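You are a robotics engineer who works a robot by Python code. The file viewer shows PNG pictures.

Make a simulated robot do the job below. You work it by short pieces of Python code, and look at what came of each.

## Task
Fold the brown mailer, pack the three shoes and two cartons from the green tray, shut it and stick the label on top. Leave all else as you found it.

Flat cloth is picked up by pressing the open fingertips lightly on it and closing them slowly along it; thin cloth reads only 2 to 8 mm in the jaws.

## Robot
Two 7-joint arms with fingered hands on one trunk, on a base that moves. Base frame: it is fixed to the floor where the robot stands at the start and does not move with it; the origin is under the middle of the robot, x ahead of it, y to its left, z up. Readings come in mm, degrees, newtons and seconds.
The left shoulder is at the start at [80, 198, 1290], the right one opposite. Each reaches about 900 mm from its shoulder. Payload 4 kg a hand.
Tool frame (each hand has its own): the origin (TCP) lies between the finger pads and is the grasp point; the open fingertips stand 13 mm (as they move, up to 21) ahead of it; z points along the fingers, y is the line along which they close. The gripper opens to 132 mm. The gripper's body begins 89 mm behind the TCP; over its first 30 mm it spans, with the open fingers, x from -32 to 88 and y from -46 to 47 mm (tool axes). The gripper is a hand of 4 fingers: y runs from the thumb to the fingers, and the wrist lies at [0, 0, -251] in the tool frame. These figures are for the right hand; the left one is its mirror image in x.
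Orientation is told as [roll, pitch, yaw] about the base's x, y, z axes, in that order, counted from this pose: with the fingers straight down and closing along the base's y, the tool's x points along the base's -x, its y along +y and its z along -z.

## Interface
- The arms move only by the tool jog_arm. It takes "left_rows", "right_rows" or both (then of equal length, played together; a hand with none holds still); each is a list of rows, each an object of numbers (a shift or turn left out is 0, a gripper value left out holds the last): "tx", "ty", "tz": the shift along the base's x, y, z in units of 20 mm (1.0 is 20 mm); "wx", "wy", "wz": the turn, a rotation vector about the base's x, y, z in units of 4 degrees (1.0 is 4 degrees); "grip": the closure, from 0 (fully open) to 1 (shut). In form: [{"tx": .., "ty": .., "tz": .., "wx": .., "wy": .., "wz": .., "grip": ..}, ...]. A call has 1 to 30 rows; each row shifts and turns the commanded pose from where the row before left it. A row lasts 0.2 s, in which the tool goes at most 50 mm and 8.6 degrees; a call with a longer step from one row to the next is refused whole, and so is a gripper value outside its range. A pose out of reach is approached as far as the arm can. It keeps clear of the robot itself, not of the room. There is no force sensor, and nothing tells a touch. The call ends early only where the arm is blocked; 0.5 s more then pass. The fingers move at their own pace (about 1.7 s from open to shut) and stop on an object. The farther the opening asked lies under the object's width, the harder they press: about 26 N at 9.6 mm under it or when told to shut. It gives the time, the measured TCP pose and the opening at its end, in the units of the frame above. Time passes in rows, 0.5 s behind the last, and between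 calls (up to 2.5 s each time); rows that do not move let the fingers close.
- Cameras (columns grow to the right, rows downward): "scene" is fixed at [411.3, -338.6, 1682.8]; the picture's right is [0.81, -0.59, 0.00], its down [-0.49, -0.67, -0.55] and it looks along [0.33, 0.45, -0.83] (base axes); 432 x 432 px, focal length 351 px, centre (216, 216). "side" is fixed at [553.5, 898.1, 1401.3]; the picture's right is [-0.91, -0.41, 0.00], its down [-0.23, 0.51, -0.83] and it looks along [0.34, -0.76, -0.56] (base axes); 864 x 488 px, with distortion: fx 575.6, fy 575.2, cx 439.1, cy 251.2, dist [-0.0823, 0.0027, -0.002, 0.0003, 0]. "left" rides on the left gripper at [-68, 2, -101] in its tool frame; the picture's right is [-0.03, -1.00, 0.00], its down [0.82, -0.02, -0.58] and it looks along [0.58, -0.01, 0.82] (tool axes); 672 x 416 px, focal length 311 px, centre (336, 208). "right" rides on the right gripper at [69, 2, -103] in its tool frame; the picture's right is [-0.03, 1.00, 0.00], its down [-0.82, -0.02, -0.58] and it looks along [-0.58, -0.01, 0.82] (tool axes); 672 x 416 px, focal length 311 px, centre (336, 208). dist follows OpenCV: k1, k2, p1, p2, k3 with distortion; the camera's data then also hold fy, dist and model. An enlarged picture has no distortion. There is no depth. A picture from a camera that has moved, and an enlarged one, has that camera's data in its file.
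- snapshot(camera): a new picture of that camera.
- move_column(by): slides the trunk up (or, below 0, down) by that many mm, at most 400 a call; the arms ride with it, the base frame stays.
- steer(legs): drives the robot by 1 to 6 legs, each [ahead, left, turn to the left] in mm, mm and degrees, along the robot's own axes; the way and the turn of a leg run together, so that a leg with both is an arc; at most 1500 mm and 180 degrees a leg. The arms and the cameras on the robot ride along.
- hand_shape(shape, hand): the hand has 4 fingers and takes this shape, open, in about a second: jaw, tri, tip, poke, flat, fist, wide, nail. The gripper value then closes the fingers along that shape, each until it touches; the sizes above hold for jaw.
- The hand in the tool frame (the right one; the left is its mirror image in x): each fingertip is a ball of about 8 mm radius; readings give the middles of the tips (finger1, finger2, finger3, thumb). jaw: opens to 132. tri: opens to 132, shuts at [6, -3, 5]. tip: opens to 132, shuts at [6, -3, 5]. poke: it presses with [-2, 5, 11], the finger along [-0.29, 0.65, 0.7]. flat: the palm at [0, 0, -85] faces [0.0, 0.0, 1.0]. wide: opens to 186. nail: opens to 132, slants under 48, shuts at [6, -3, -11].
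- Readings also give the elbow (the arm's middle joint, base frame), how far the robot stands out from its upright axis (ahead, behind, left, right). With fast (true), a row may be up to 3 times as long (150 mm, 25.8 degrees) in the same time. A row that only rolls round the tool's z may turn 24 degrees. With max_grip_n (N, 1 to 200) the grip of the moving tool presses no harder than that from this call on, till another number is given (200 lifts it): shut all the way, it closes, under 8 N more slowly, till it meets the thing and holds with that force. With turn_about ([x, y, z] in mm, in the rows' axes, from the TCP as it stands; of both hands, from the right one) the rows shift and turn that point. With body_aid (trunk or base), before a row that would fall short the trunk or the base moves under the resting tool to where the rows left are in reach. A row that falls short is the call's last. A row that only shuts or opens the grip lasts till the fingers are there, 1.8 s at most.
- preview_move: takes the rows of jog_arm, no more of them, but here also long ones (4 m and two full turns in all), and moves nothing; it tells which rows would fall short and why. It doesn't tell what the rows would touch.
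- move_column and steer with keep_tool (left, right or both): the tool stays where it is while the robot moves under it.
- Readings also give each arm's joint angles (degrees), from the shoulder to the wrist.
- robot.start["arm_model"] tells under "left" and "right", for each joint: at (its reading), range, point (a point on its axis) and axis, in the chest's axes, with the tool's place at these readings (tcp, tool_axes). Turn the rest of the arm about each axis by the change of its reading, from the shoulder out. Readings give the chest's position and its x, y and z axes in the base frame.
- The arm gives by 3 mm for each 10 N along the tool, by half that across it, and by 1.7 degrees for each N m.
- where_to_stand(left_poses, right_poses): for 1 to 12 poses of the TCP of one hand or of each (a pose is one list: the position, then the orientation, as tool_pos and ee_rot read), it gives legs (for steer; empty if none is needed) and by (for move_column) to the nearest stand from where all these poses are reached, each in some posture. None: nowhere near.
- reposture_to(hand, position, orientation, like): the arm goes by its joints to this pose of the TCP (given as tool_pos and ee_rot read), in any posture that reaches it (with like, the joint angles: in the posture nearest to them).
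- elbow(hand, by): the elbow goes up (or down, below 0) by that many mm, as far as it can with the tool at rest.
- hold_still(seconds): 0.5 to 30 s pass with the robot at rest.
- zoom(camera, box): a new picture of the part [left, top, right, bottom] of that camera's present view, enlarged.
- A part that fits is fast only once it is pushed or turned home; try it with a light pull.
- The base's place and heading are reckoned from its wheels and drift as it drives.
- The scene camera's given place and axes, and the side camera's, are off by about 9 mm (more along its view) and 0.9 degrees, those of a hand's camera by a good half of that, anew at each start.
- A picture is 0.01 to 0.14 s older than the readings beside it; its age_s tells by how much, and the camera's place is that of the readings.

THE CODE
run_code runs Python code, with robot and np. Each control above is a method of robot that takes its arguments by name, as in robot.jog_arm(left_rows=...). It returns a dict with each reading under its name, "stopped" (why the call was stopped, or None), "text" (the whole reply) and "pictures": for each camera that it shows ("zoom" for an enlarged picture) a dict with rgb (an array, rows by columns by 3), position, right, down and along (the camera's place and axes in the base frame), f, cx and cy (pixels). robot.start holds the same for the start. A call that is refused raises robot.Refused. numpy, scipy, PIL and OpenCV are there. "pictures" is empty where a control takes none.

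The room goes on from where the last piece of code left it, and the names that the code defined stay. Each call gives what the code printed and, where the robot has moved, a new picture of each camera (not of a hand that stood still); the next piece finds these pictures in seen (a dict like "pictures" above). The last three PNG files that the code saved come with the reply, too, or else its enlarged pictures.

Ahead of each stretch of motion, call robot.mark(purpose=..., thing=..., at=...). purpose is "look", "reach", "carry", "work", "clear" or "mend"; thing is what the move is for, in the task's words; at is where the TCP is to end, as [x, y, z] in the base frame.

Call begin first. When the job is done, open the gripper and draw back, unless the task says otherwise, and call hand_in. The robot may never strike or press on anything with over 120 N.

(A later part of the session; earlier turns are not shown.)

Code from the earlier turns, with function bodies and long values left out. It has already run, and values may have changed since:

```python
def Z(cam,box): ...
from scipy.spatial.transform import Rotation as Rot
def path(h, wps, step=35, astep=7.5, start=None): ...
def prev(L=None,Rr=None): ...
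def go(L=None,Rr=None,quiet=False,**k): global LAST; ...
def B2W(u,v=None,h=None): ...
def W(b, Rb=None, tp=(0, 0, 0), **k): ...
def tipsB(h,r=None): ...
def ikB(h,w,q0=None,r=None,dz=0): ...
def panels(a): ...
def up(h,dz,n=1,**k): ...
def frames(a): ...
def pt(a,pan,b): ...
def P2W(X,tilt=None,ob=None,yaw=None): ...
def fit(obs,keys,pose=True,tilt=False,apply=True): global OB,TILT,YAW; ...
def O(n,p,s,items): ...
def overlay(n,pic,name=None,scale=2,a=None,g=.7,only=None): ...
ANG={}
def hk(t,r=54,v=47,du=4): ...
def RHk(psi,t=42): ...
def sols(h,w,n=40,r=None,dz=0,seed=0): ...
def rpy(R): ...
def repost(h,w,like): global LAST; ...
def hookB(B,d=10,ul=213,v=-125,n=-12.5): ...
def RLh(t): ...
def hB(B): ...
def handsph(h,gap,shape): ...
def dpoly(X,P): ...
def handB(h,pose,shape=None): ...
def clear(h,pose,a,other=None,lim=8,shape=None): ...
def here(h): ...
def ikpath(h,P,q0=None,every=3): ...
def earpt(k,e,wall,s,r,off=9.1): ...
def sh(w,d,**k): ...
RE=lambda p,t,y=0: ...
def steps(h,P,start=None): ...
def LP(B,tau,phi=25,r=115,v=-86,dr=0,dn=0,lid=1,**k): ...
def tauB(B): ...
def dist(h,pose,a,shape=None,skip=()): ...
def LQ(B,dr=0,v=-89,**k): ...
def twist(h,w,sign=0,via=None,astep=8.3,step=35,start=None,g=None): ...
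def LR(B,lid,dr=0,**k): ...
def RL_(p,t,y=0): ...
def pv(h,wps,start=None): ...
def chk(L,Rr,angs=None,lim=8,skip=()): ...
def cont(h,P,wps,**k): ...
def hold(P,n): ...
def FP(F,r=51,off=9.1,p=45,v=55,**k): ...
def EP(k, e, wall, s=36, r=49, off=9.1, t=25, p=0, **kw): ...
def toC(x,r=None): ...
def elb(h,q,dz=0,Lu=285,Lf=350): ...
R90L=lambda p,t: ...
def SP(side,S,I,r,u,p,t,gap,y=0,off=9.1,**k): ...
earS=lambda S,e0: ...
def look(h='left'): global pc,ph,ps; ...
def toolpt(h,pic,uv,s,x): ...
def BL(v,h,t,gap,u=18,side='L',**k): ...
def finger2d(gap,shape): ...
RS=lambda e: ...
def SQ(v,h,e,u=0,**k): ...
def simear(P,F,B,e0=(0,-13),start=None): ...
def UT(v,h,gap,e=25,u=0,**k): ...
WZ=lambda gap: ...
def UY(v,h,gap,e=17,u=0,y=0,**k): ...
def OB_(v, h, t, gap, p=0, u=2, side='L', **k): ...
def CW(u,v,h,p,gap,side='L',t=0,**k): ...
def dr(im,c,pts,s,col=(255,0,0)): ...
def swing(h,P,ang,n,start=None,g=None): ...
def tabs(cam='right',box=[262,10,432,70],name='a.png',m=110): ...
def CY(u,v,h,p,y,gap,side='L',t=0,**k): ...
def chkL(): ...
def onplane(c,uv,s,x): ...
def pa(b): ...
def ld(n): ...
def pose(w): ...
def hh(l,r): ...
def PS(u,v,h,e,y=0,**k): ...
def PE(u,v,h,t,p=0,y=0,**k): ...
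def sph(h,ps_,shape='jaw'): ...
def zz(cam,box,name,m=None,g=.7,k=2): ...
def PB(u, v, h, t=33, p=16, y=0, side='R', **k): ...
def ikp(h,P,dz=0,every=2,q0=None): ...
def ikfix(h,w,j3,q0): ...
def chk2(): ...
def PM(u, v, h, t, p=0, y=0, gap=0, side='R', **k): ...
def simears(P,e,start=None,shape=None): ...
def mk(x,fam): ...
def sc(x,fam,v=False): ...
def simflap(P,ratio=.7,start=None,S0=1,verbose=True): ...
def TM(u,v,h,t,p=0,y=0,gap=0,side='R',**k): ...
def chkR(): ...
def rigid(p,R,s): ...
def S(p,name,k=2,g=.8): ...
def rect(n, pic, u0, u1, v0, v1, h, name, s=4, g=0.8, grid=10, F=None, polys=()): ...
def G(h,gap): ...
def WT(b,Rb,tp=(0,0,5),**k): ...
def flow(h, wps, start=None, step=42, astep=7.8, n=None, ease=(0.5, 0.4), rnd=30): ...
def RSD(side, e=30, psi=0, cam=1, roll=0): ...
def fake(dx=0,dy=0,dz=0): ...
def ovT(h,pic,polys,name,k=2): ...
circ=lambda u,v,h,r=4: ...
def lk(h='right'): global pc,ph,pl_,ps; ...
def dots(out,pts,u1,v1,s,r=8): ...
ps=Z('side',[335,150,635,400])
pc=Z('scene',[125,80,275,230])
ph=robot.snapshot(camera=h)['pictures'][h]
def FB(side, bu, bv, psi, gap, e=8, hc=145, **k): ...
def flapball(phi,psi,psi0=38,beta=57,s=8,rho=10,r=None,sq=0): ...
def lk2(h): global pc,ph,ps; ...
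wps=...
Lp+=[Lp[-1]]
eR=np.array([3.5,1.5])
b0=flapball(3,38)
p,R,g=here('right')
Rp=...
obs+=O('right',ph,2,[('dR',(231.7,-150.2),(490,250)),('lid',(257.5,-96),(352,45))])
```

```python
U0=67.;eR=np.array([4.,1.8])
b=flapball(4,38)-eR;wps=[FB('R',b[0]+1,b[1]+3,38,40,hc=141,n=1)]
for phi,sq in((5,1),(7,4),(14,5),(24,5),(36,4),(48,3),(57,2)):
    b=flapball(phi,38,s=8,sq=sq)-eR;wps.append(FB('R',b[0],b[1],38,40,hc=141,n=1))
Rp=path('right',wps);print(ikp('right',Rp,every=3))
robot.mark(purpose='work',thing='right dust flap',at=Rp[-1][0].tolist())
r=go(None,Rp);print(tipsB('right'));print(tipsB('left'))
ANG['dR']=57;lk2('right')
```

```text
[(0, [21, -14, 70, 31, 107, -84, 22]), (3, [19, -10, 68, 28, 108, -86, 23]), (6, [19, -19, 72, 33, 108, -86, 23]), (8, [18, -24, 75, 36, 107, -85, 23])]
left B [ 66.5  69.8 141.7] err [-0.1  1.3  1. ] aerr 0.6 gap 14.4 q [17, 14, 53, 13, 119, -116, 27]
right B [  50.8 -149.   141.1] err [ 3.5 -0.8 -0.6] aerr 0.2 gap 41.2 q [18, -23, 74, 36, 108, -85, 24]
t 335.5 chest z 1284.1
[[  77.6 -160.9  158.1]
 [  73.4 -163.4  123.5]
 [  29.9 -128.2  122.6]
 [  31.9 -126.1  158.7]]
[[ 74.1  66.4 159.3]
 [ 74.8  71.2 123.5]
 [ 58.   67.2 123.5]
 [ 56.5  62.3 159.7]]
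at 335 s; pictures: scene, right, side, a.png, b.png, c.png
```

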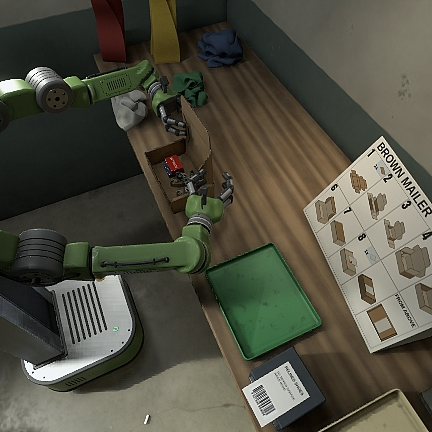

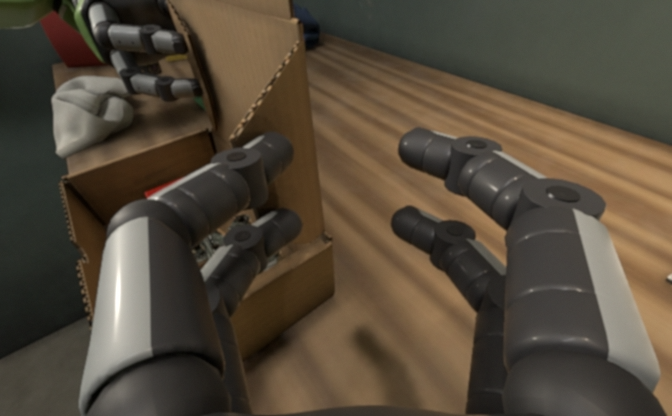

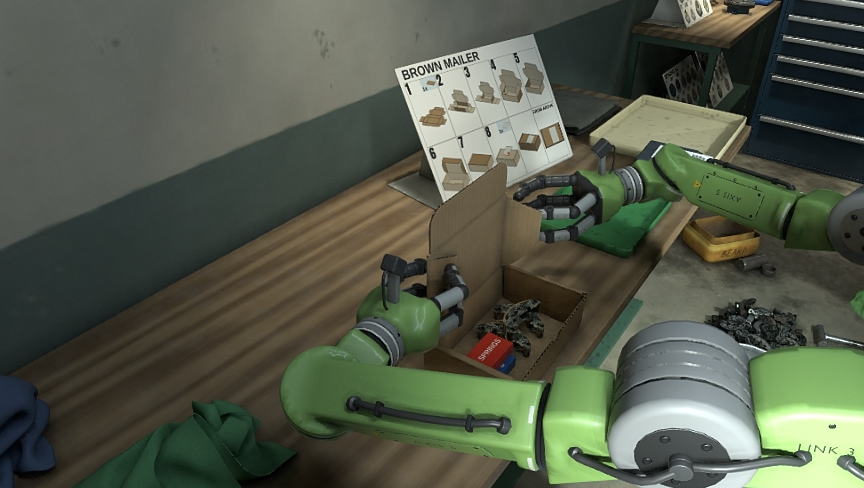

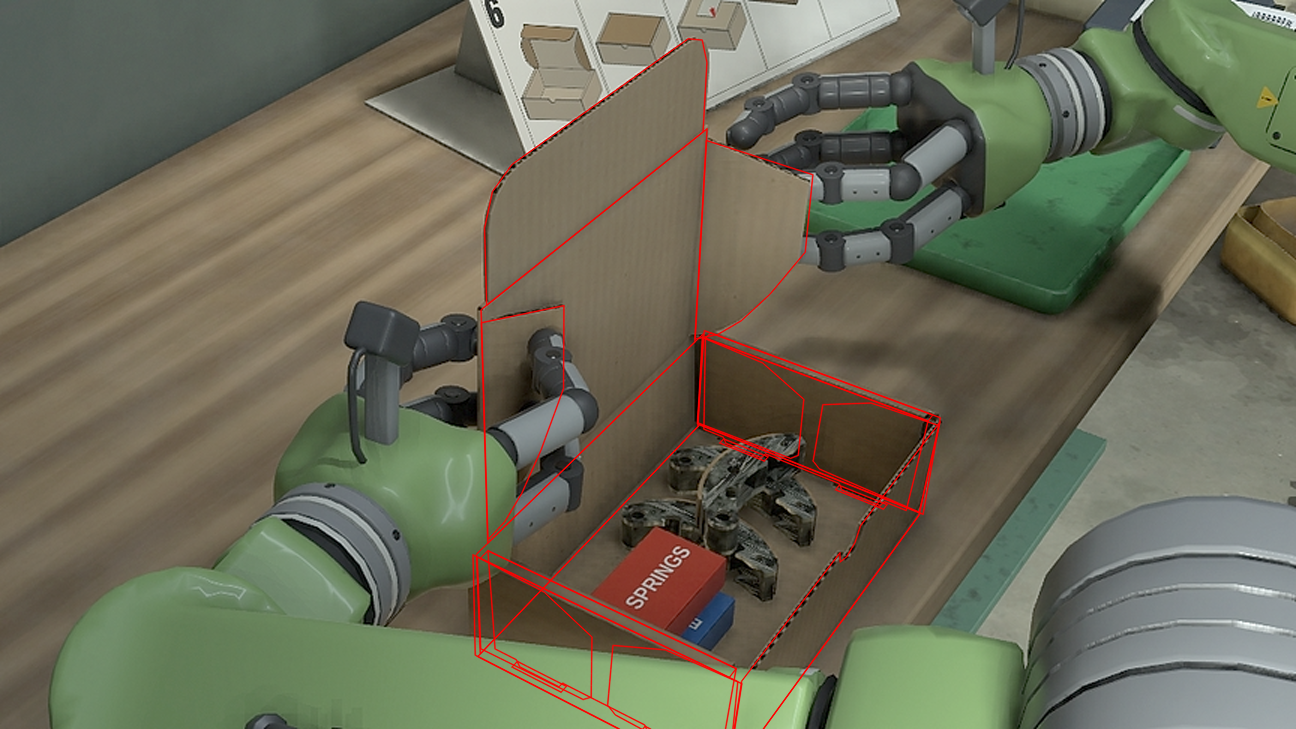

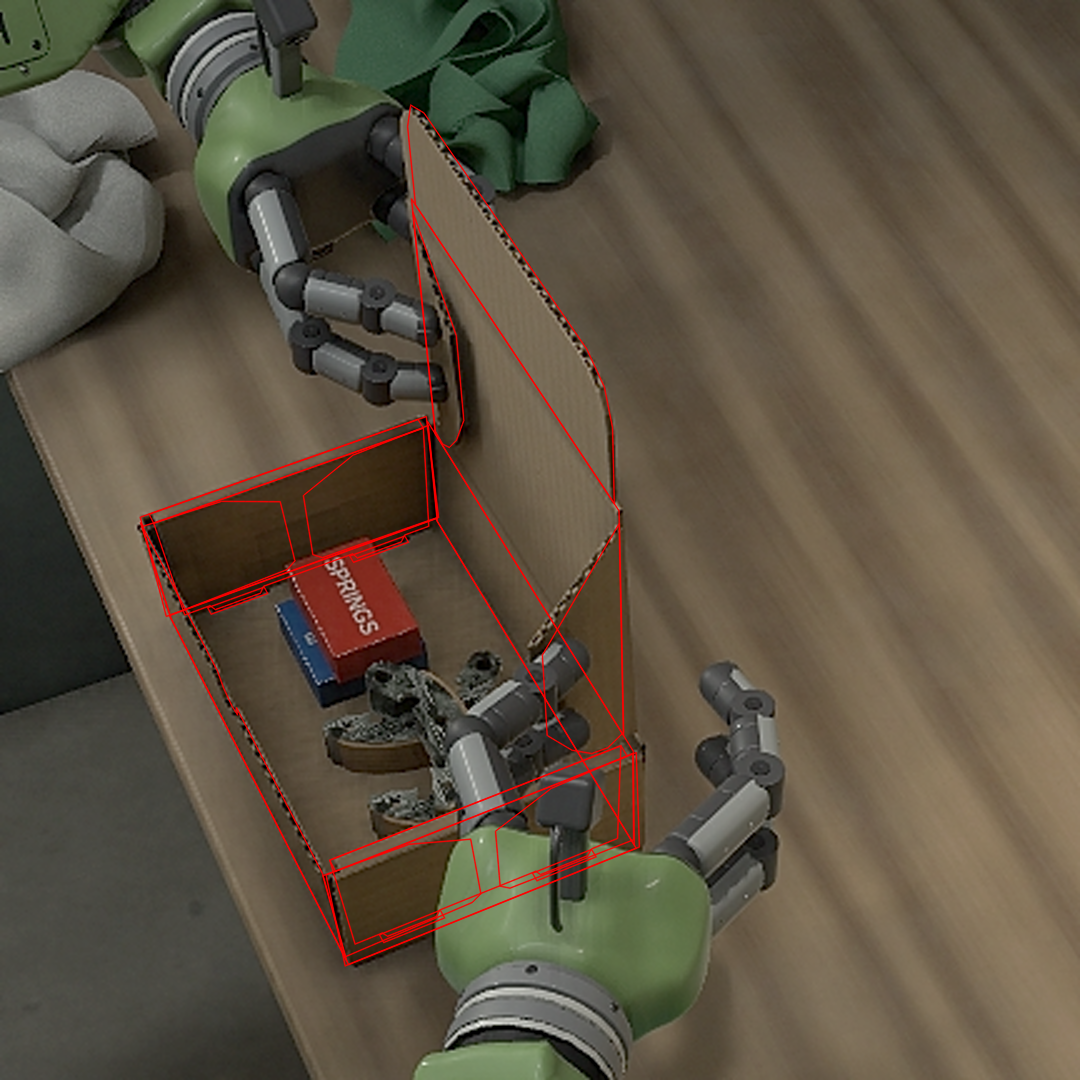

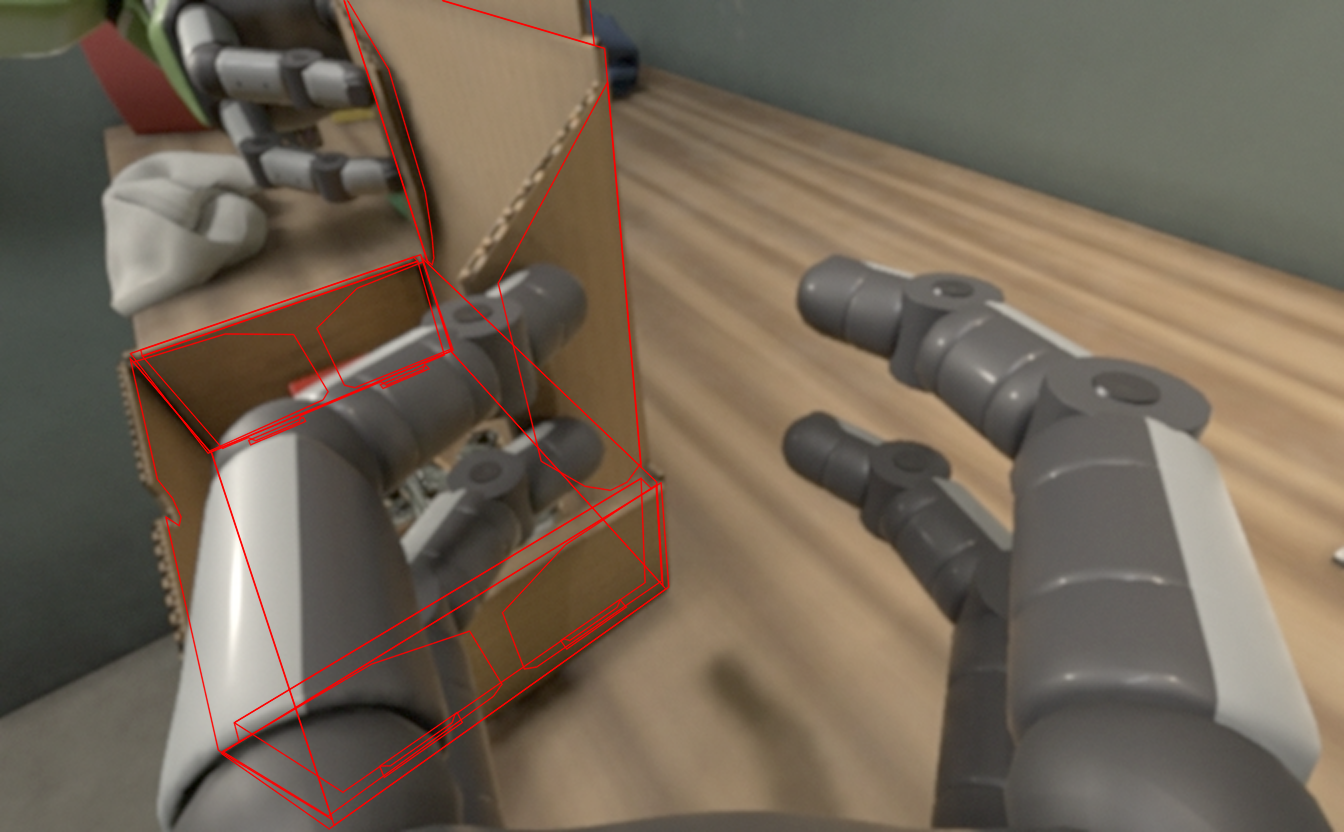

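```python
eR=np.array([3.5,.8])
wps=[]
for phi,psi,r_ in((72,35,44),(86,29,41.5),(100,23,39),(113,18,37.5),(125,14,36.5),(136,11,36)):
    b=flapball(phi,psi,r=r_,sq=0)-eR;wps.append(FB('R',b[0],b[1],psi,40,hc=141.5,n=1))
for bu,bv,gap in((38.5,72.6,26),(44.5,68.2,16),(51,65,8),(57,63,0)):wps.append(FB('R',bu-eR[0],bv-eR[1],10,gap,hc=141.5,n=1))
Rp=path('right',wps);Rp+=[Rp[-1]];print(ikp('right',Rp,every=3));print(hh(here('left'),Rp[-1]))
robot.mark(purpose='work',thing='right dust flap',at=Rp[-1][0].tolist())
r=go(None,Rp);print(tipsB('right'));print(tipsB('left'))
ANG['dR']=170;lk2('right')
```

```text
[(0, [18, -24, 74, 36, 107, -85, 24]), (3, [16, -8, 67, 26, 114, -101, 27]), (6, [13, 11, 54, 16, 118, -112, 27]), (9, [11, 11, 54, 16, 118, -111, 27]), (11, [10, 12, 53, 16, 118, -110, 26])]
(np.float64(106.2), 'ball-c', 'ball-c')
left B [ 65.3  68.9 142.4] err [-1.4  0.7  1.7] aerr 0.8 gap 14.3 q [17, 14, 54, 13, 119, -116, 27]
right B [ 62.9 -71.8 142.9] err [ 2.6 -1.4  0.7] aerr 0.4 gap 20.4 q [10, 12, 52, 16, 118, -110, 27]
t 338.2 chest z 1283.9
[[ 72.  -68.9 160.9]
 [ 72.5 -73.1 124.7]
 [ 51.2 -70.8 124.2]
 [ 49.6 -64.2 160.6]]
[[ 71.8  66.  159.6]
 [ 73.6  70.3 124.2]
 [ 56.8  66.4 124.3]
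 [ 55.3  61.5 160.5]]
at 338 s; pictures: scene, right, side, a.png, b.png, c.png
```

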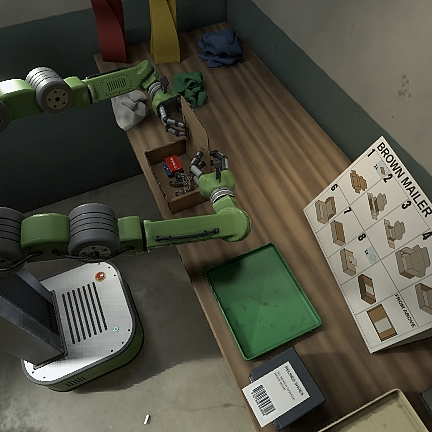

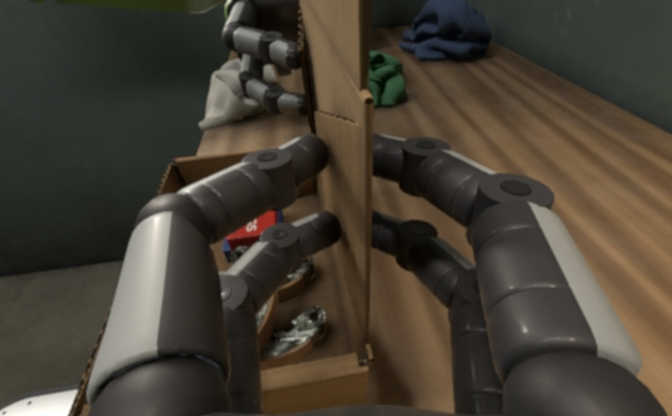

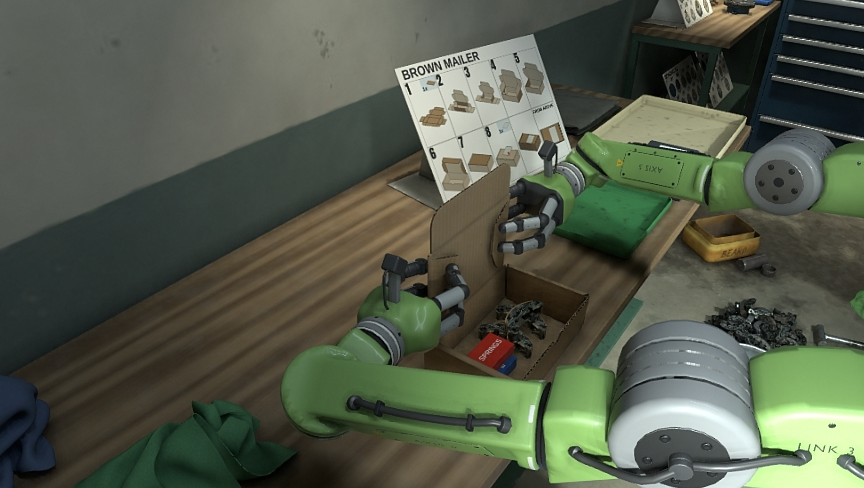

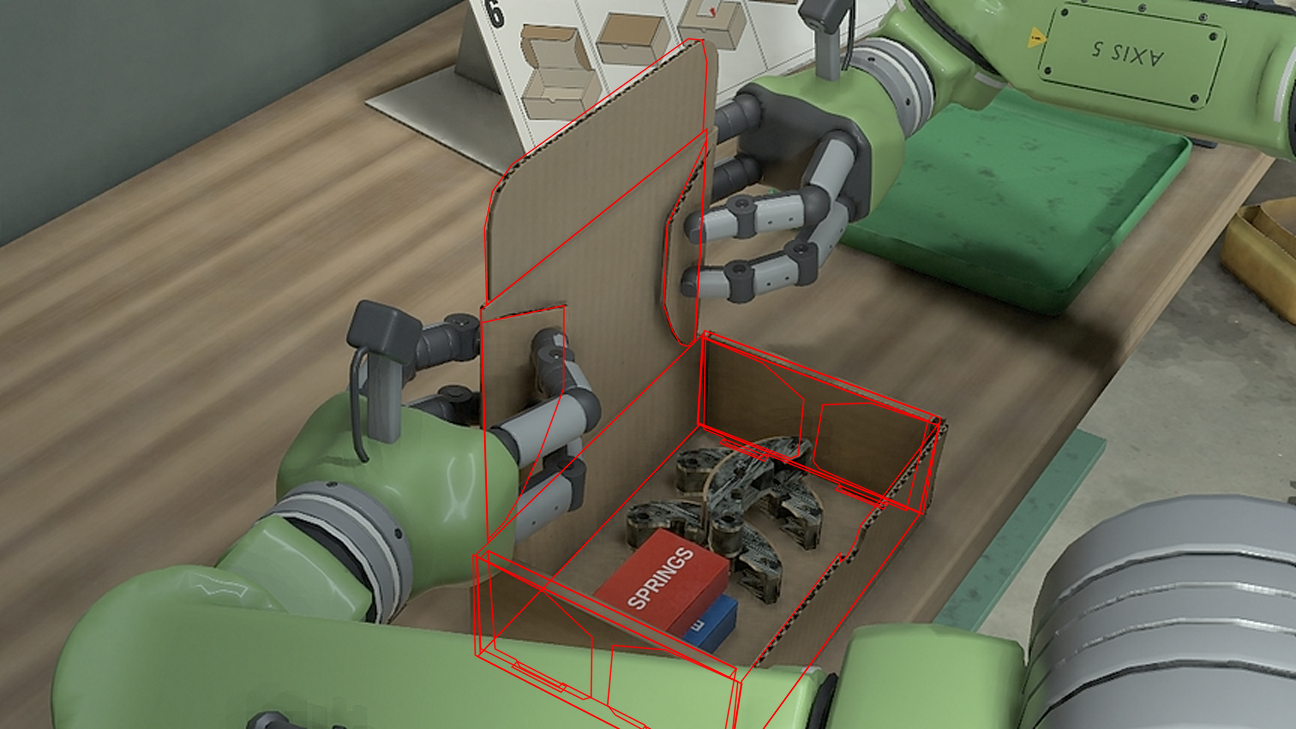

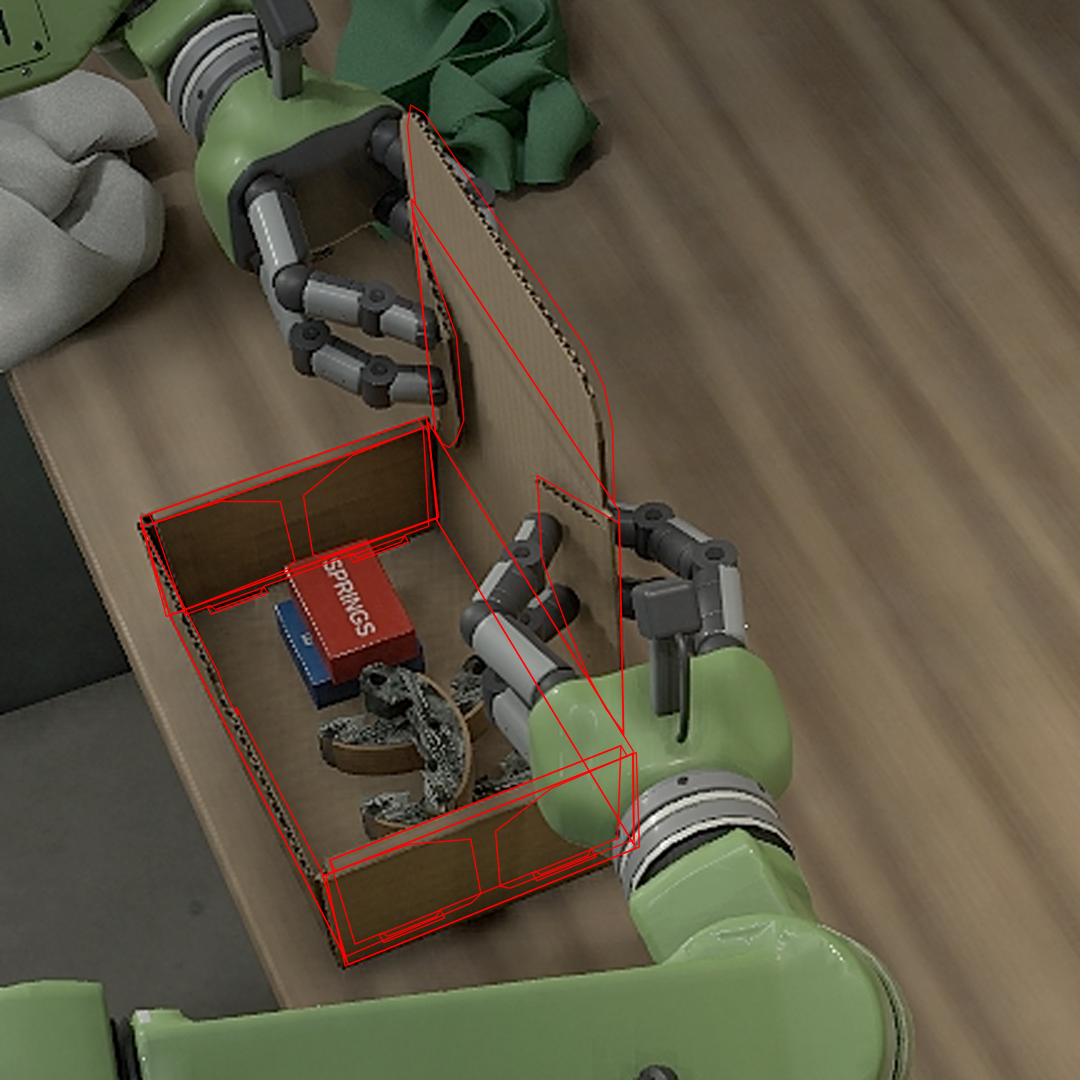

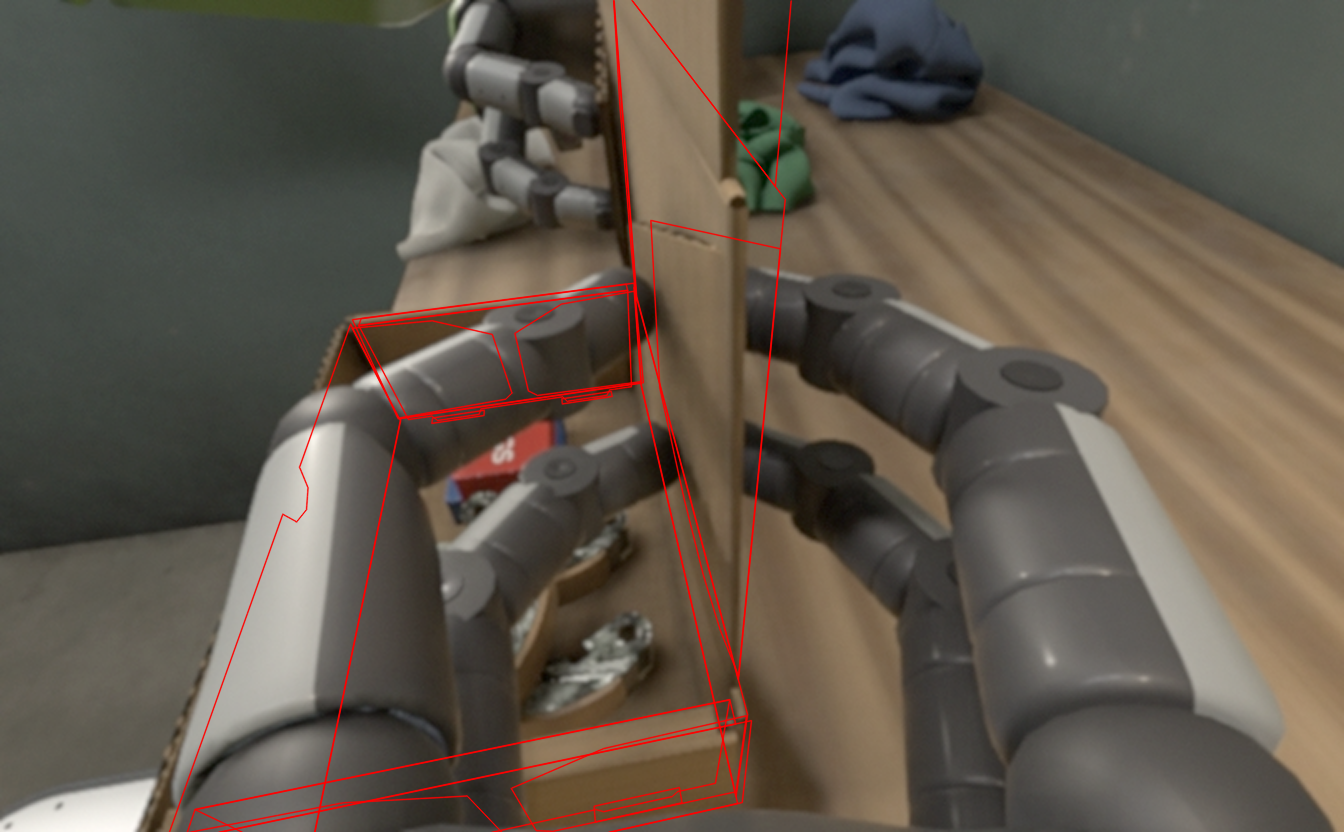

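```python
U0=65.5;eR=np.array([3.,1.2])
wps=[FB('R',bu-eR[0],bv-eR[1],10,gap,hc=141.5,n=1) for bu,bv,gap in((47,66.5,13),(37,73,28))]
for phi,psi,r_ in((128,13,36.5),(105,19,38.5),(80,24,42)):
    b=flapball(phi,psi,r=r_)-eR;wps.append(FB('R',b[0],b[1],psi,40,hc=141.5,n=1))
Rrel=path('right',wps)
VT=12.
def TK(u,hh_,t=50,y=-90,v=None,**k):   # middle between the shut tips at (u,h)
    return W((u,VT if v is None else v,hh_),RE(0,t,y),(0,0,5),g=1.,**k)
Ra=Rrel[-1][1];Rb_=TK(0,0)['R'];rv=Rot.from_matrix(Rb_@Ra.T).as_rotvec();print(np.degrees(np.linalg.norm(rv)))
def mid(b,s,g,**k):
    R=Rot.from_rotvec(rv*s).as_matrix()@Ra;return dict(p=B2W(b)-R@np.array([0,0,5.]),R=R,g=g,**k)
Rp=Rrel+flow('right',[mid((45,-160,175),.1,G('right',30),r=25),mid((42,-125,275),.5,G('right',5),r=50),mid((58,-10,290),.93,1.,r=20),TK(77,276)],start=Rrel[-1],ease=(.7,.4))
angs=[{'dR':x} for x in(165,148,128,105,87)]
chk(None,Rp,angs,lim=8);print(ikp('right',Rp,every=3));prev(None,Rp)
for w in(TK(30,215),TK(-20,160),TK(-62,95),TK(-70,72)):print(ikB('right',w,[-36,-8,82,49,1,-97,61])[0].round(),pv('right',[TK(77,276),w]))
```

```text
86.77938481640734
0 ['R lid:ball+o -5', 'R dR:ball+o -0']
1 ['R lid:ball+o -1', 'R dR:dist+o 2']
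2 ['R lid:ball+o 4', 'R dR:ball-c 4']
3 ['R dR:ball-c 1']
4 ['R dR:ball-c 4']
[(0, [11, 12, 53, 17, 118, -111, 27]), (3, [13, 6, 57, 19, 118, -111, 28]), (6, [20, -12, 73, 30, 110, -104, 31]), (9, [14, -26, 92, 46, 87, -100, 38]), (12, [-2, -27, 92, 63, 58, -101, 48]), (15, [-26, -18, 89, 61, 22, -102, 55]), (17, [-34, -7, 81, 53, 6, -99, 56])]
every row is in reach
right fingertips at the last pose, as now bent (base frame): [[823.0, 322.0, 1103.0], [817.0, 287.0, 1103.0], [805.0, 289.0, 1089.0], [810.0, 325.0, 1085.0]]
[-38. -24.  85.  60.  -0. -93.  60.] every row is in reach
[-43. -37.  82.  68.  -6. -88.  65.] every row is in reach
[-48. -45.  77.  71. -13. -82.  73.] every row is in reach
[-49. -45.  75.  71. -16. -79.  75.] every row is in reach
at 338 s; pictures: scene, side
```

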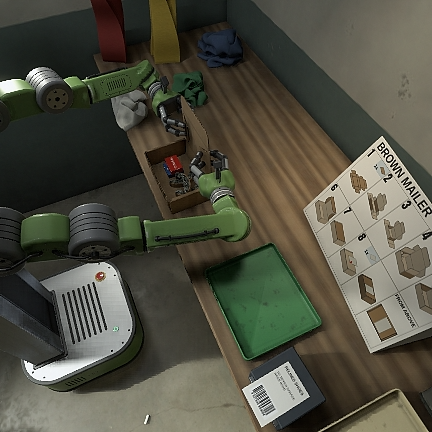

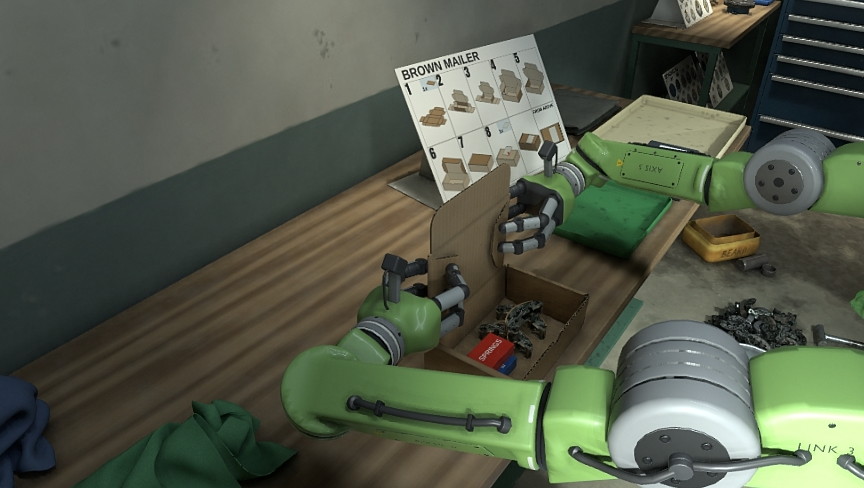

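```python
VT=18.;TT=45
def TK(u,hh_,t=None,y=-90,v=None,**k):
    return W((u,VT if v is None else v,hh_),RE(0,TT if t is None else t,y),(0,0,5),g=1.,**k)
Rb_=TK(0,0)['R'];rv=Rot.from_matrix(Rb_@Ra.T).as_rotvec()
Rp=Rrel+flow('right',[mid((45,-160,175),.1,G('right',30),r=25),mid((42,-125,275),.5,G('right',5),r=50),mid((56,-5,290),.93,1.,r=20),TK(74,273)],start=Rrel[-1],ease=(.7,.4))
chk(None,Rp[5:],[{'dR':85}],lim=8)
robot.mark(purpose='reach',thing='tuck flap',at=Rp[-1][0].tolist())
r=go(None,Rp);print(tipsB('right'));ANG['dR']=87
def lk3(h='right'):
    global ps,pc,ph
    ps=Z('side',[345,120,665,430]);overlay('side',ps,'a.png',1.5)
    pc=Z('scene',[125,80,275,230]);overlay('scene',pc,'b.png',2.5)
    ph=robot.snapshot(camera=h)['pictures'][h];overlay(h,ph,'c.png',2)
lk3()
```

```text
left B [ 66.5  70.  141.8] err [-0.1  1.5  1.1] aerr 0.4 gap 14.3 q [17, 14, 54, 13, 119, -116, 27]
right B [ 73.5  16.6 276.1] err [ 2.7 -1.9 -0.5] aerr 0.4 gap 0.0 q [-33, -4, 85, 44, 11, -103, 58]
t 343.1 chest z 1284.3
[[ 79.5  35.1 276. ]
 [ 80.8  -0.8 275.3]
 [ 72.8  -0.8 269.4]
 [ 73.3  34.6 270.8]]
at 343 s; pictures: scene, right, side, a.png, b.png, c.png
```

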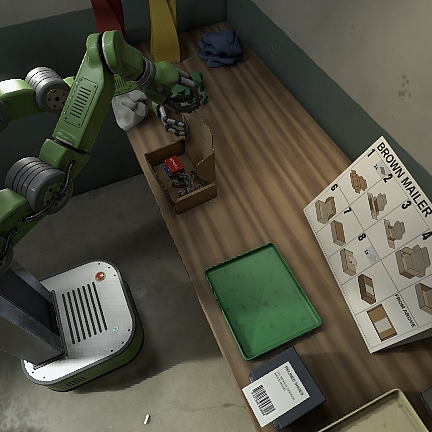

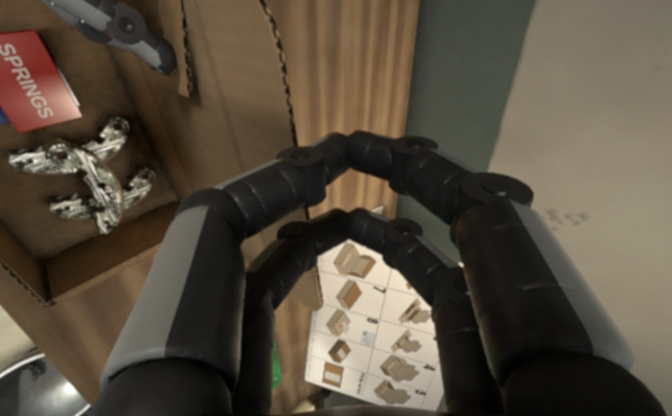

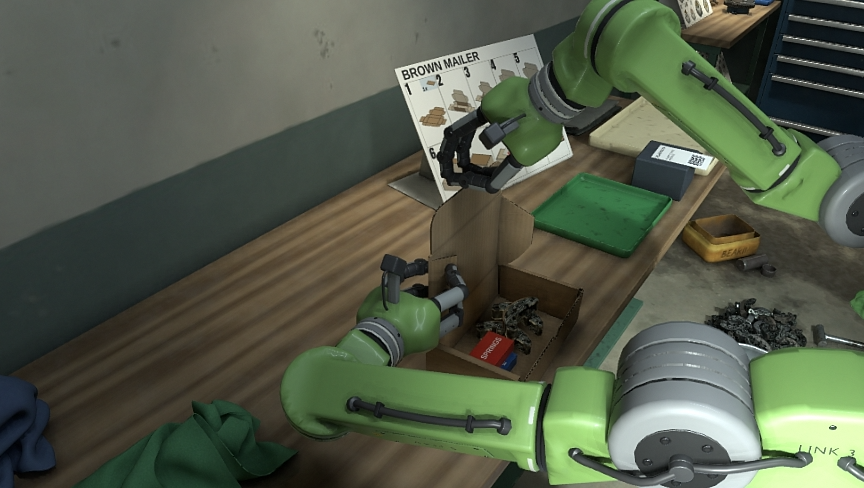

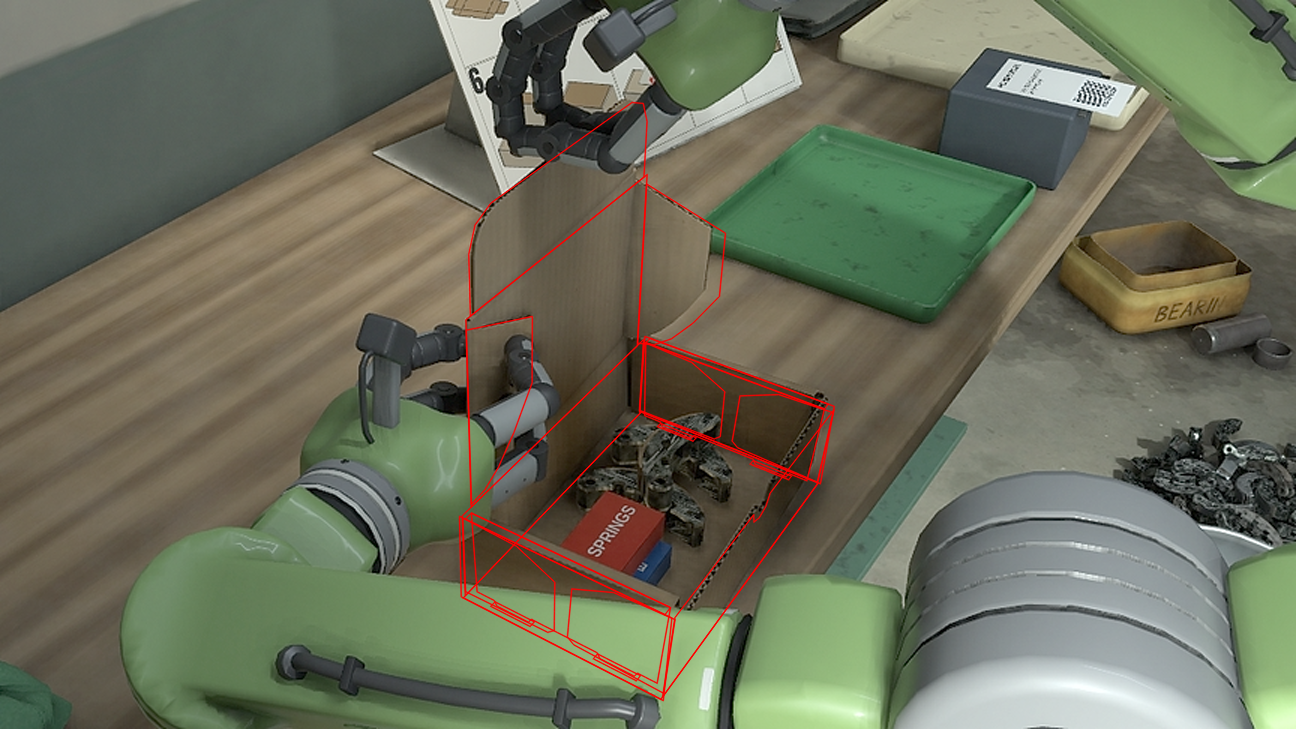

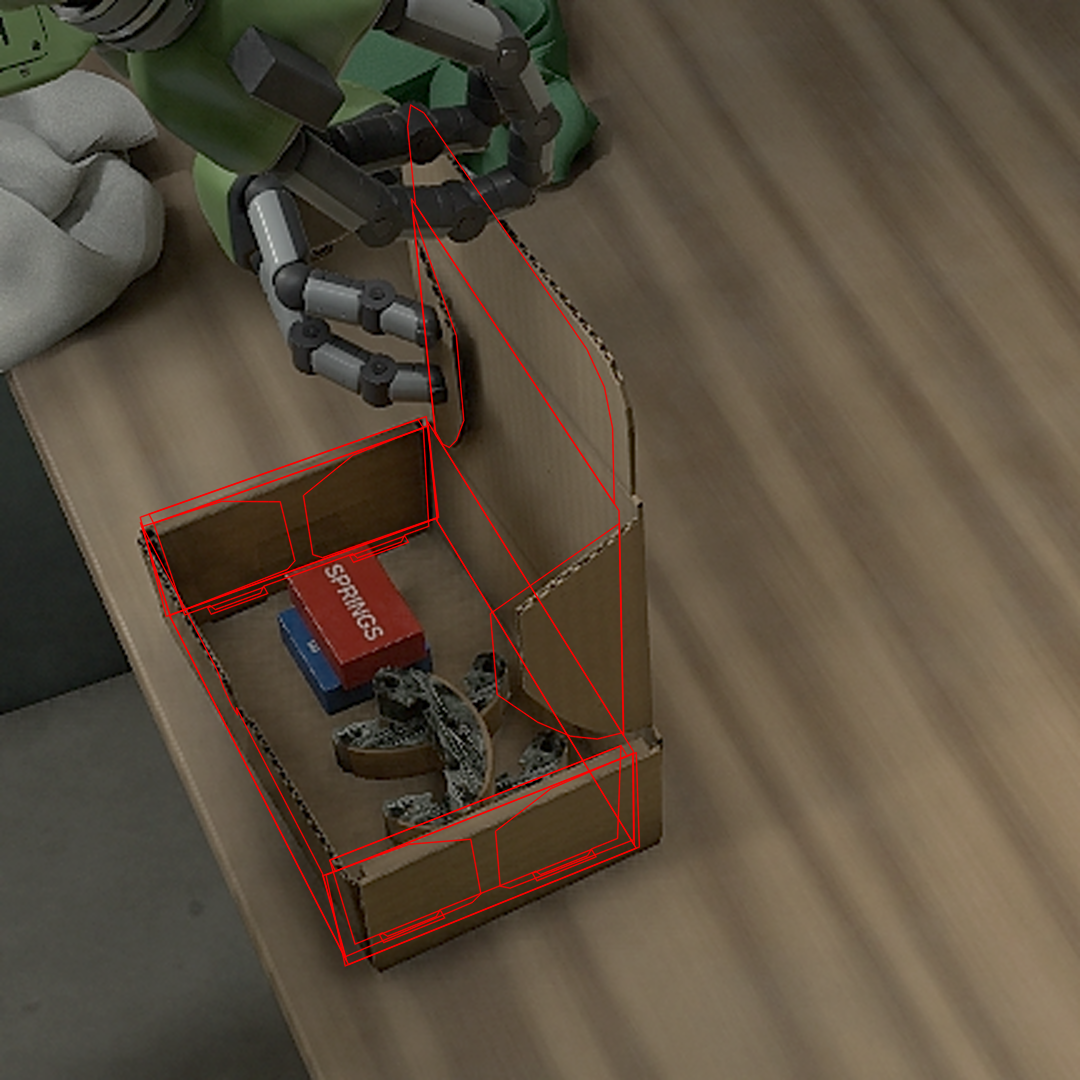

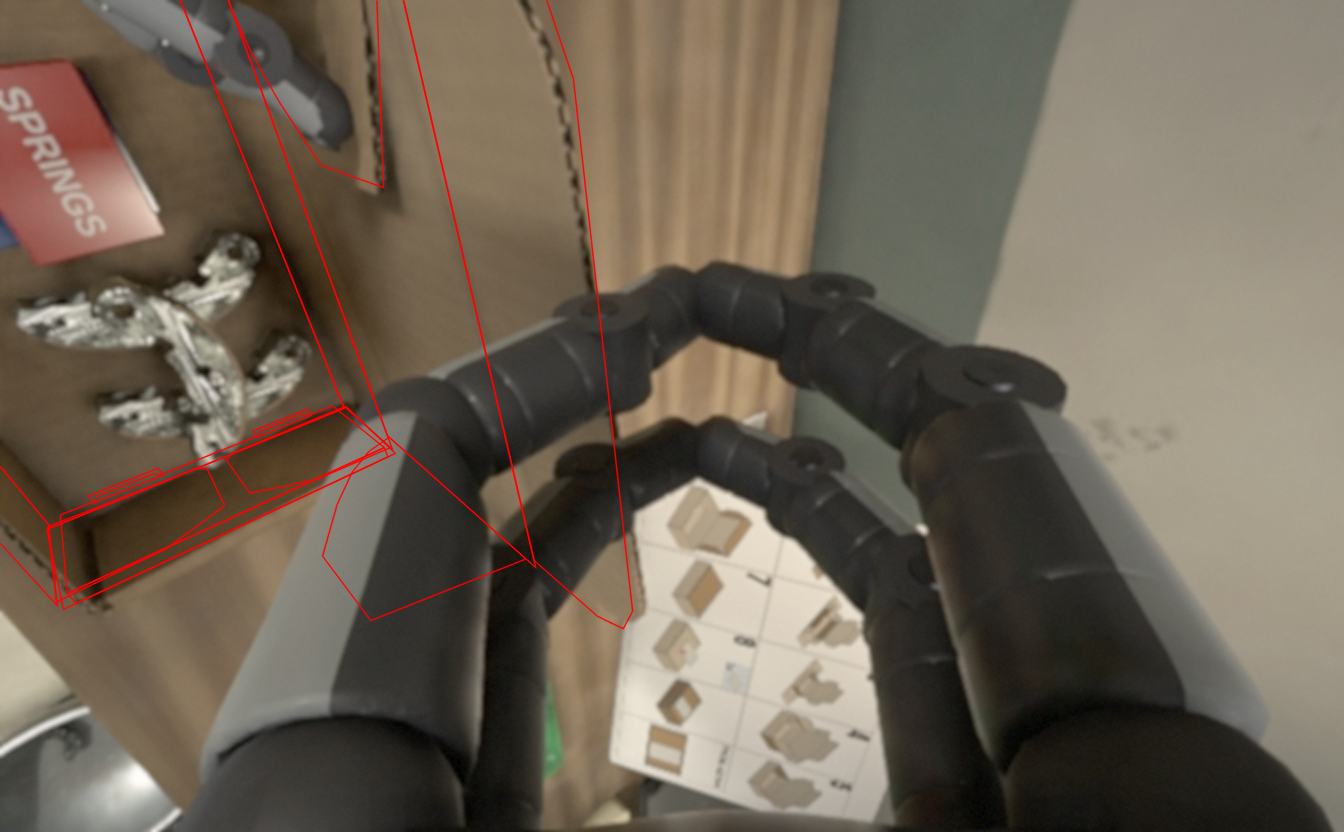

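```python
obs=O('scene',pc,2.5,[('dR',(231.7,-150.2),(519,610)),('lid',(257.5,-96),(638,500)),('F',(-129,105),(141,538)),('SR',(-67.5,-107),(379,969)),('SR',(-67.5,-171),(360,881)),('SR',(67.5,-171),(661,741)),('SR',(67.5,-107),(661,840)),('T',(295,-92),(631,410))])
obs+=O('side',ps,1.5,[('dR',(231.7,-150.2),(711,228)),('dR',(186,-150.2),(706,286)),('lid',(257.5,96),(467,319)),('SR',(-67.5,-171),(822,394)),('dL',(231.7,150.2),(530,315)),('T',(295,92),(470,255))])
fit(obs,['lid','dL','dR','F','T']);lk3();print(tipsB('right'),tipsB('left'),pt(ANG,'T',(315,18,1.1)),pt(ANG,'T',(257.5,18,1.1)))
```

```text
T [99.7  4.9] yaw-T 5.4 tilt [-0. -0. -0.] {'lid': 0.4, 'dL': 172.6, 'dR': 86.3, 'F': 86.1, 'T': 0.2}
res [0.3 1.5 0.4 0.9 1.4 0.6 1.8 3.4 1.4 1.7 1.  0.4 0.1 0.6]
[[ 76.9  34.5 276. ]
 [ 76.1  -1.4 275.3]
 [ 68.1  -0.9 269.4]
 [ 70.6  34.4 270.8]] [[ 72.3  66.9 159. ]
 [ 72.5  71.3 124.3]
 [ 57.3  68.  123.7]
 [ 55.5  63.3 159.9]] [ 69.   18.  250.1] [ 68.5  18.  192.6]
at 343 s; pictures: a.png, b.png, c.png
```

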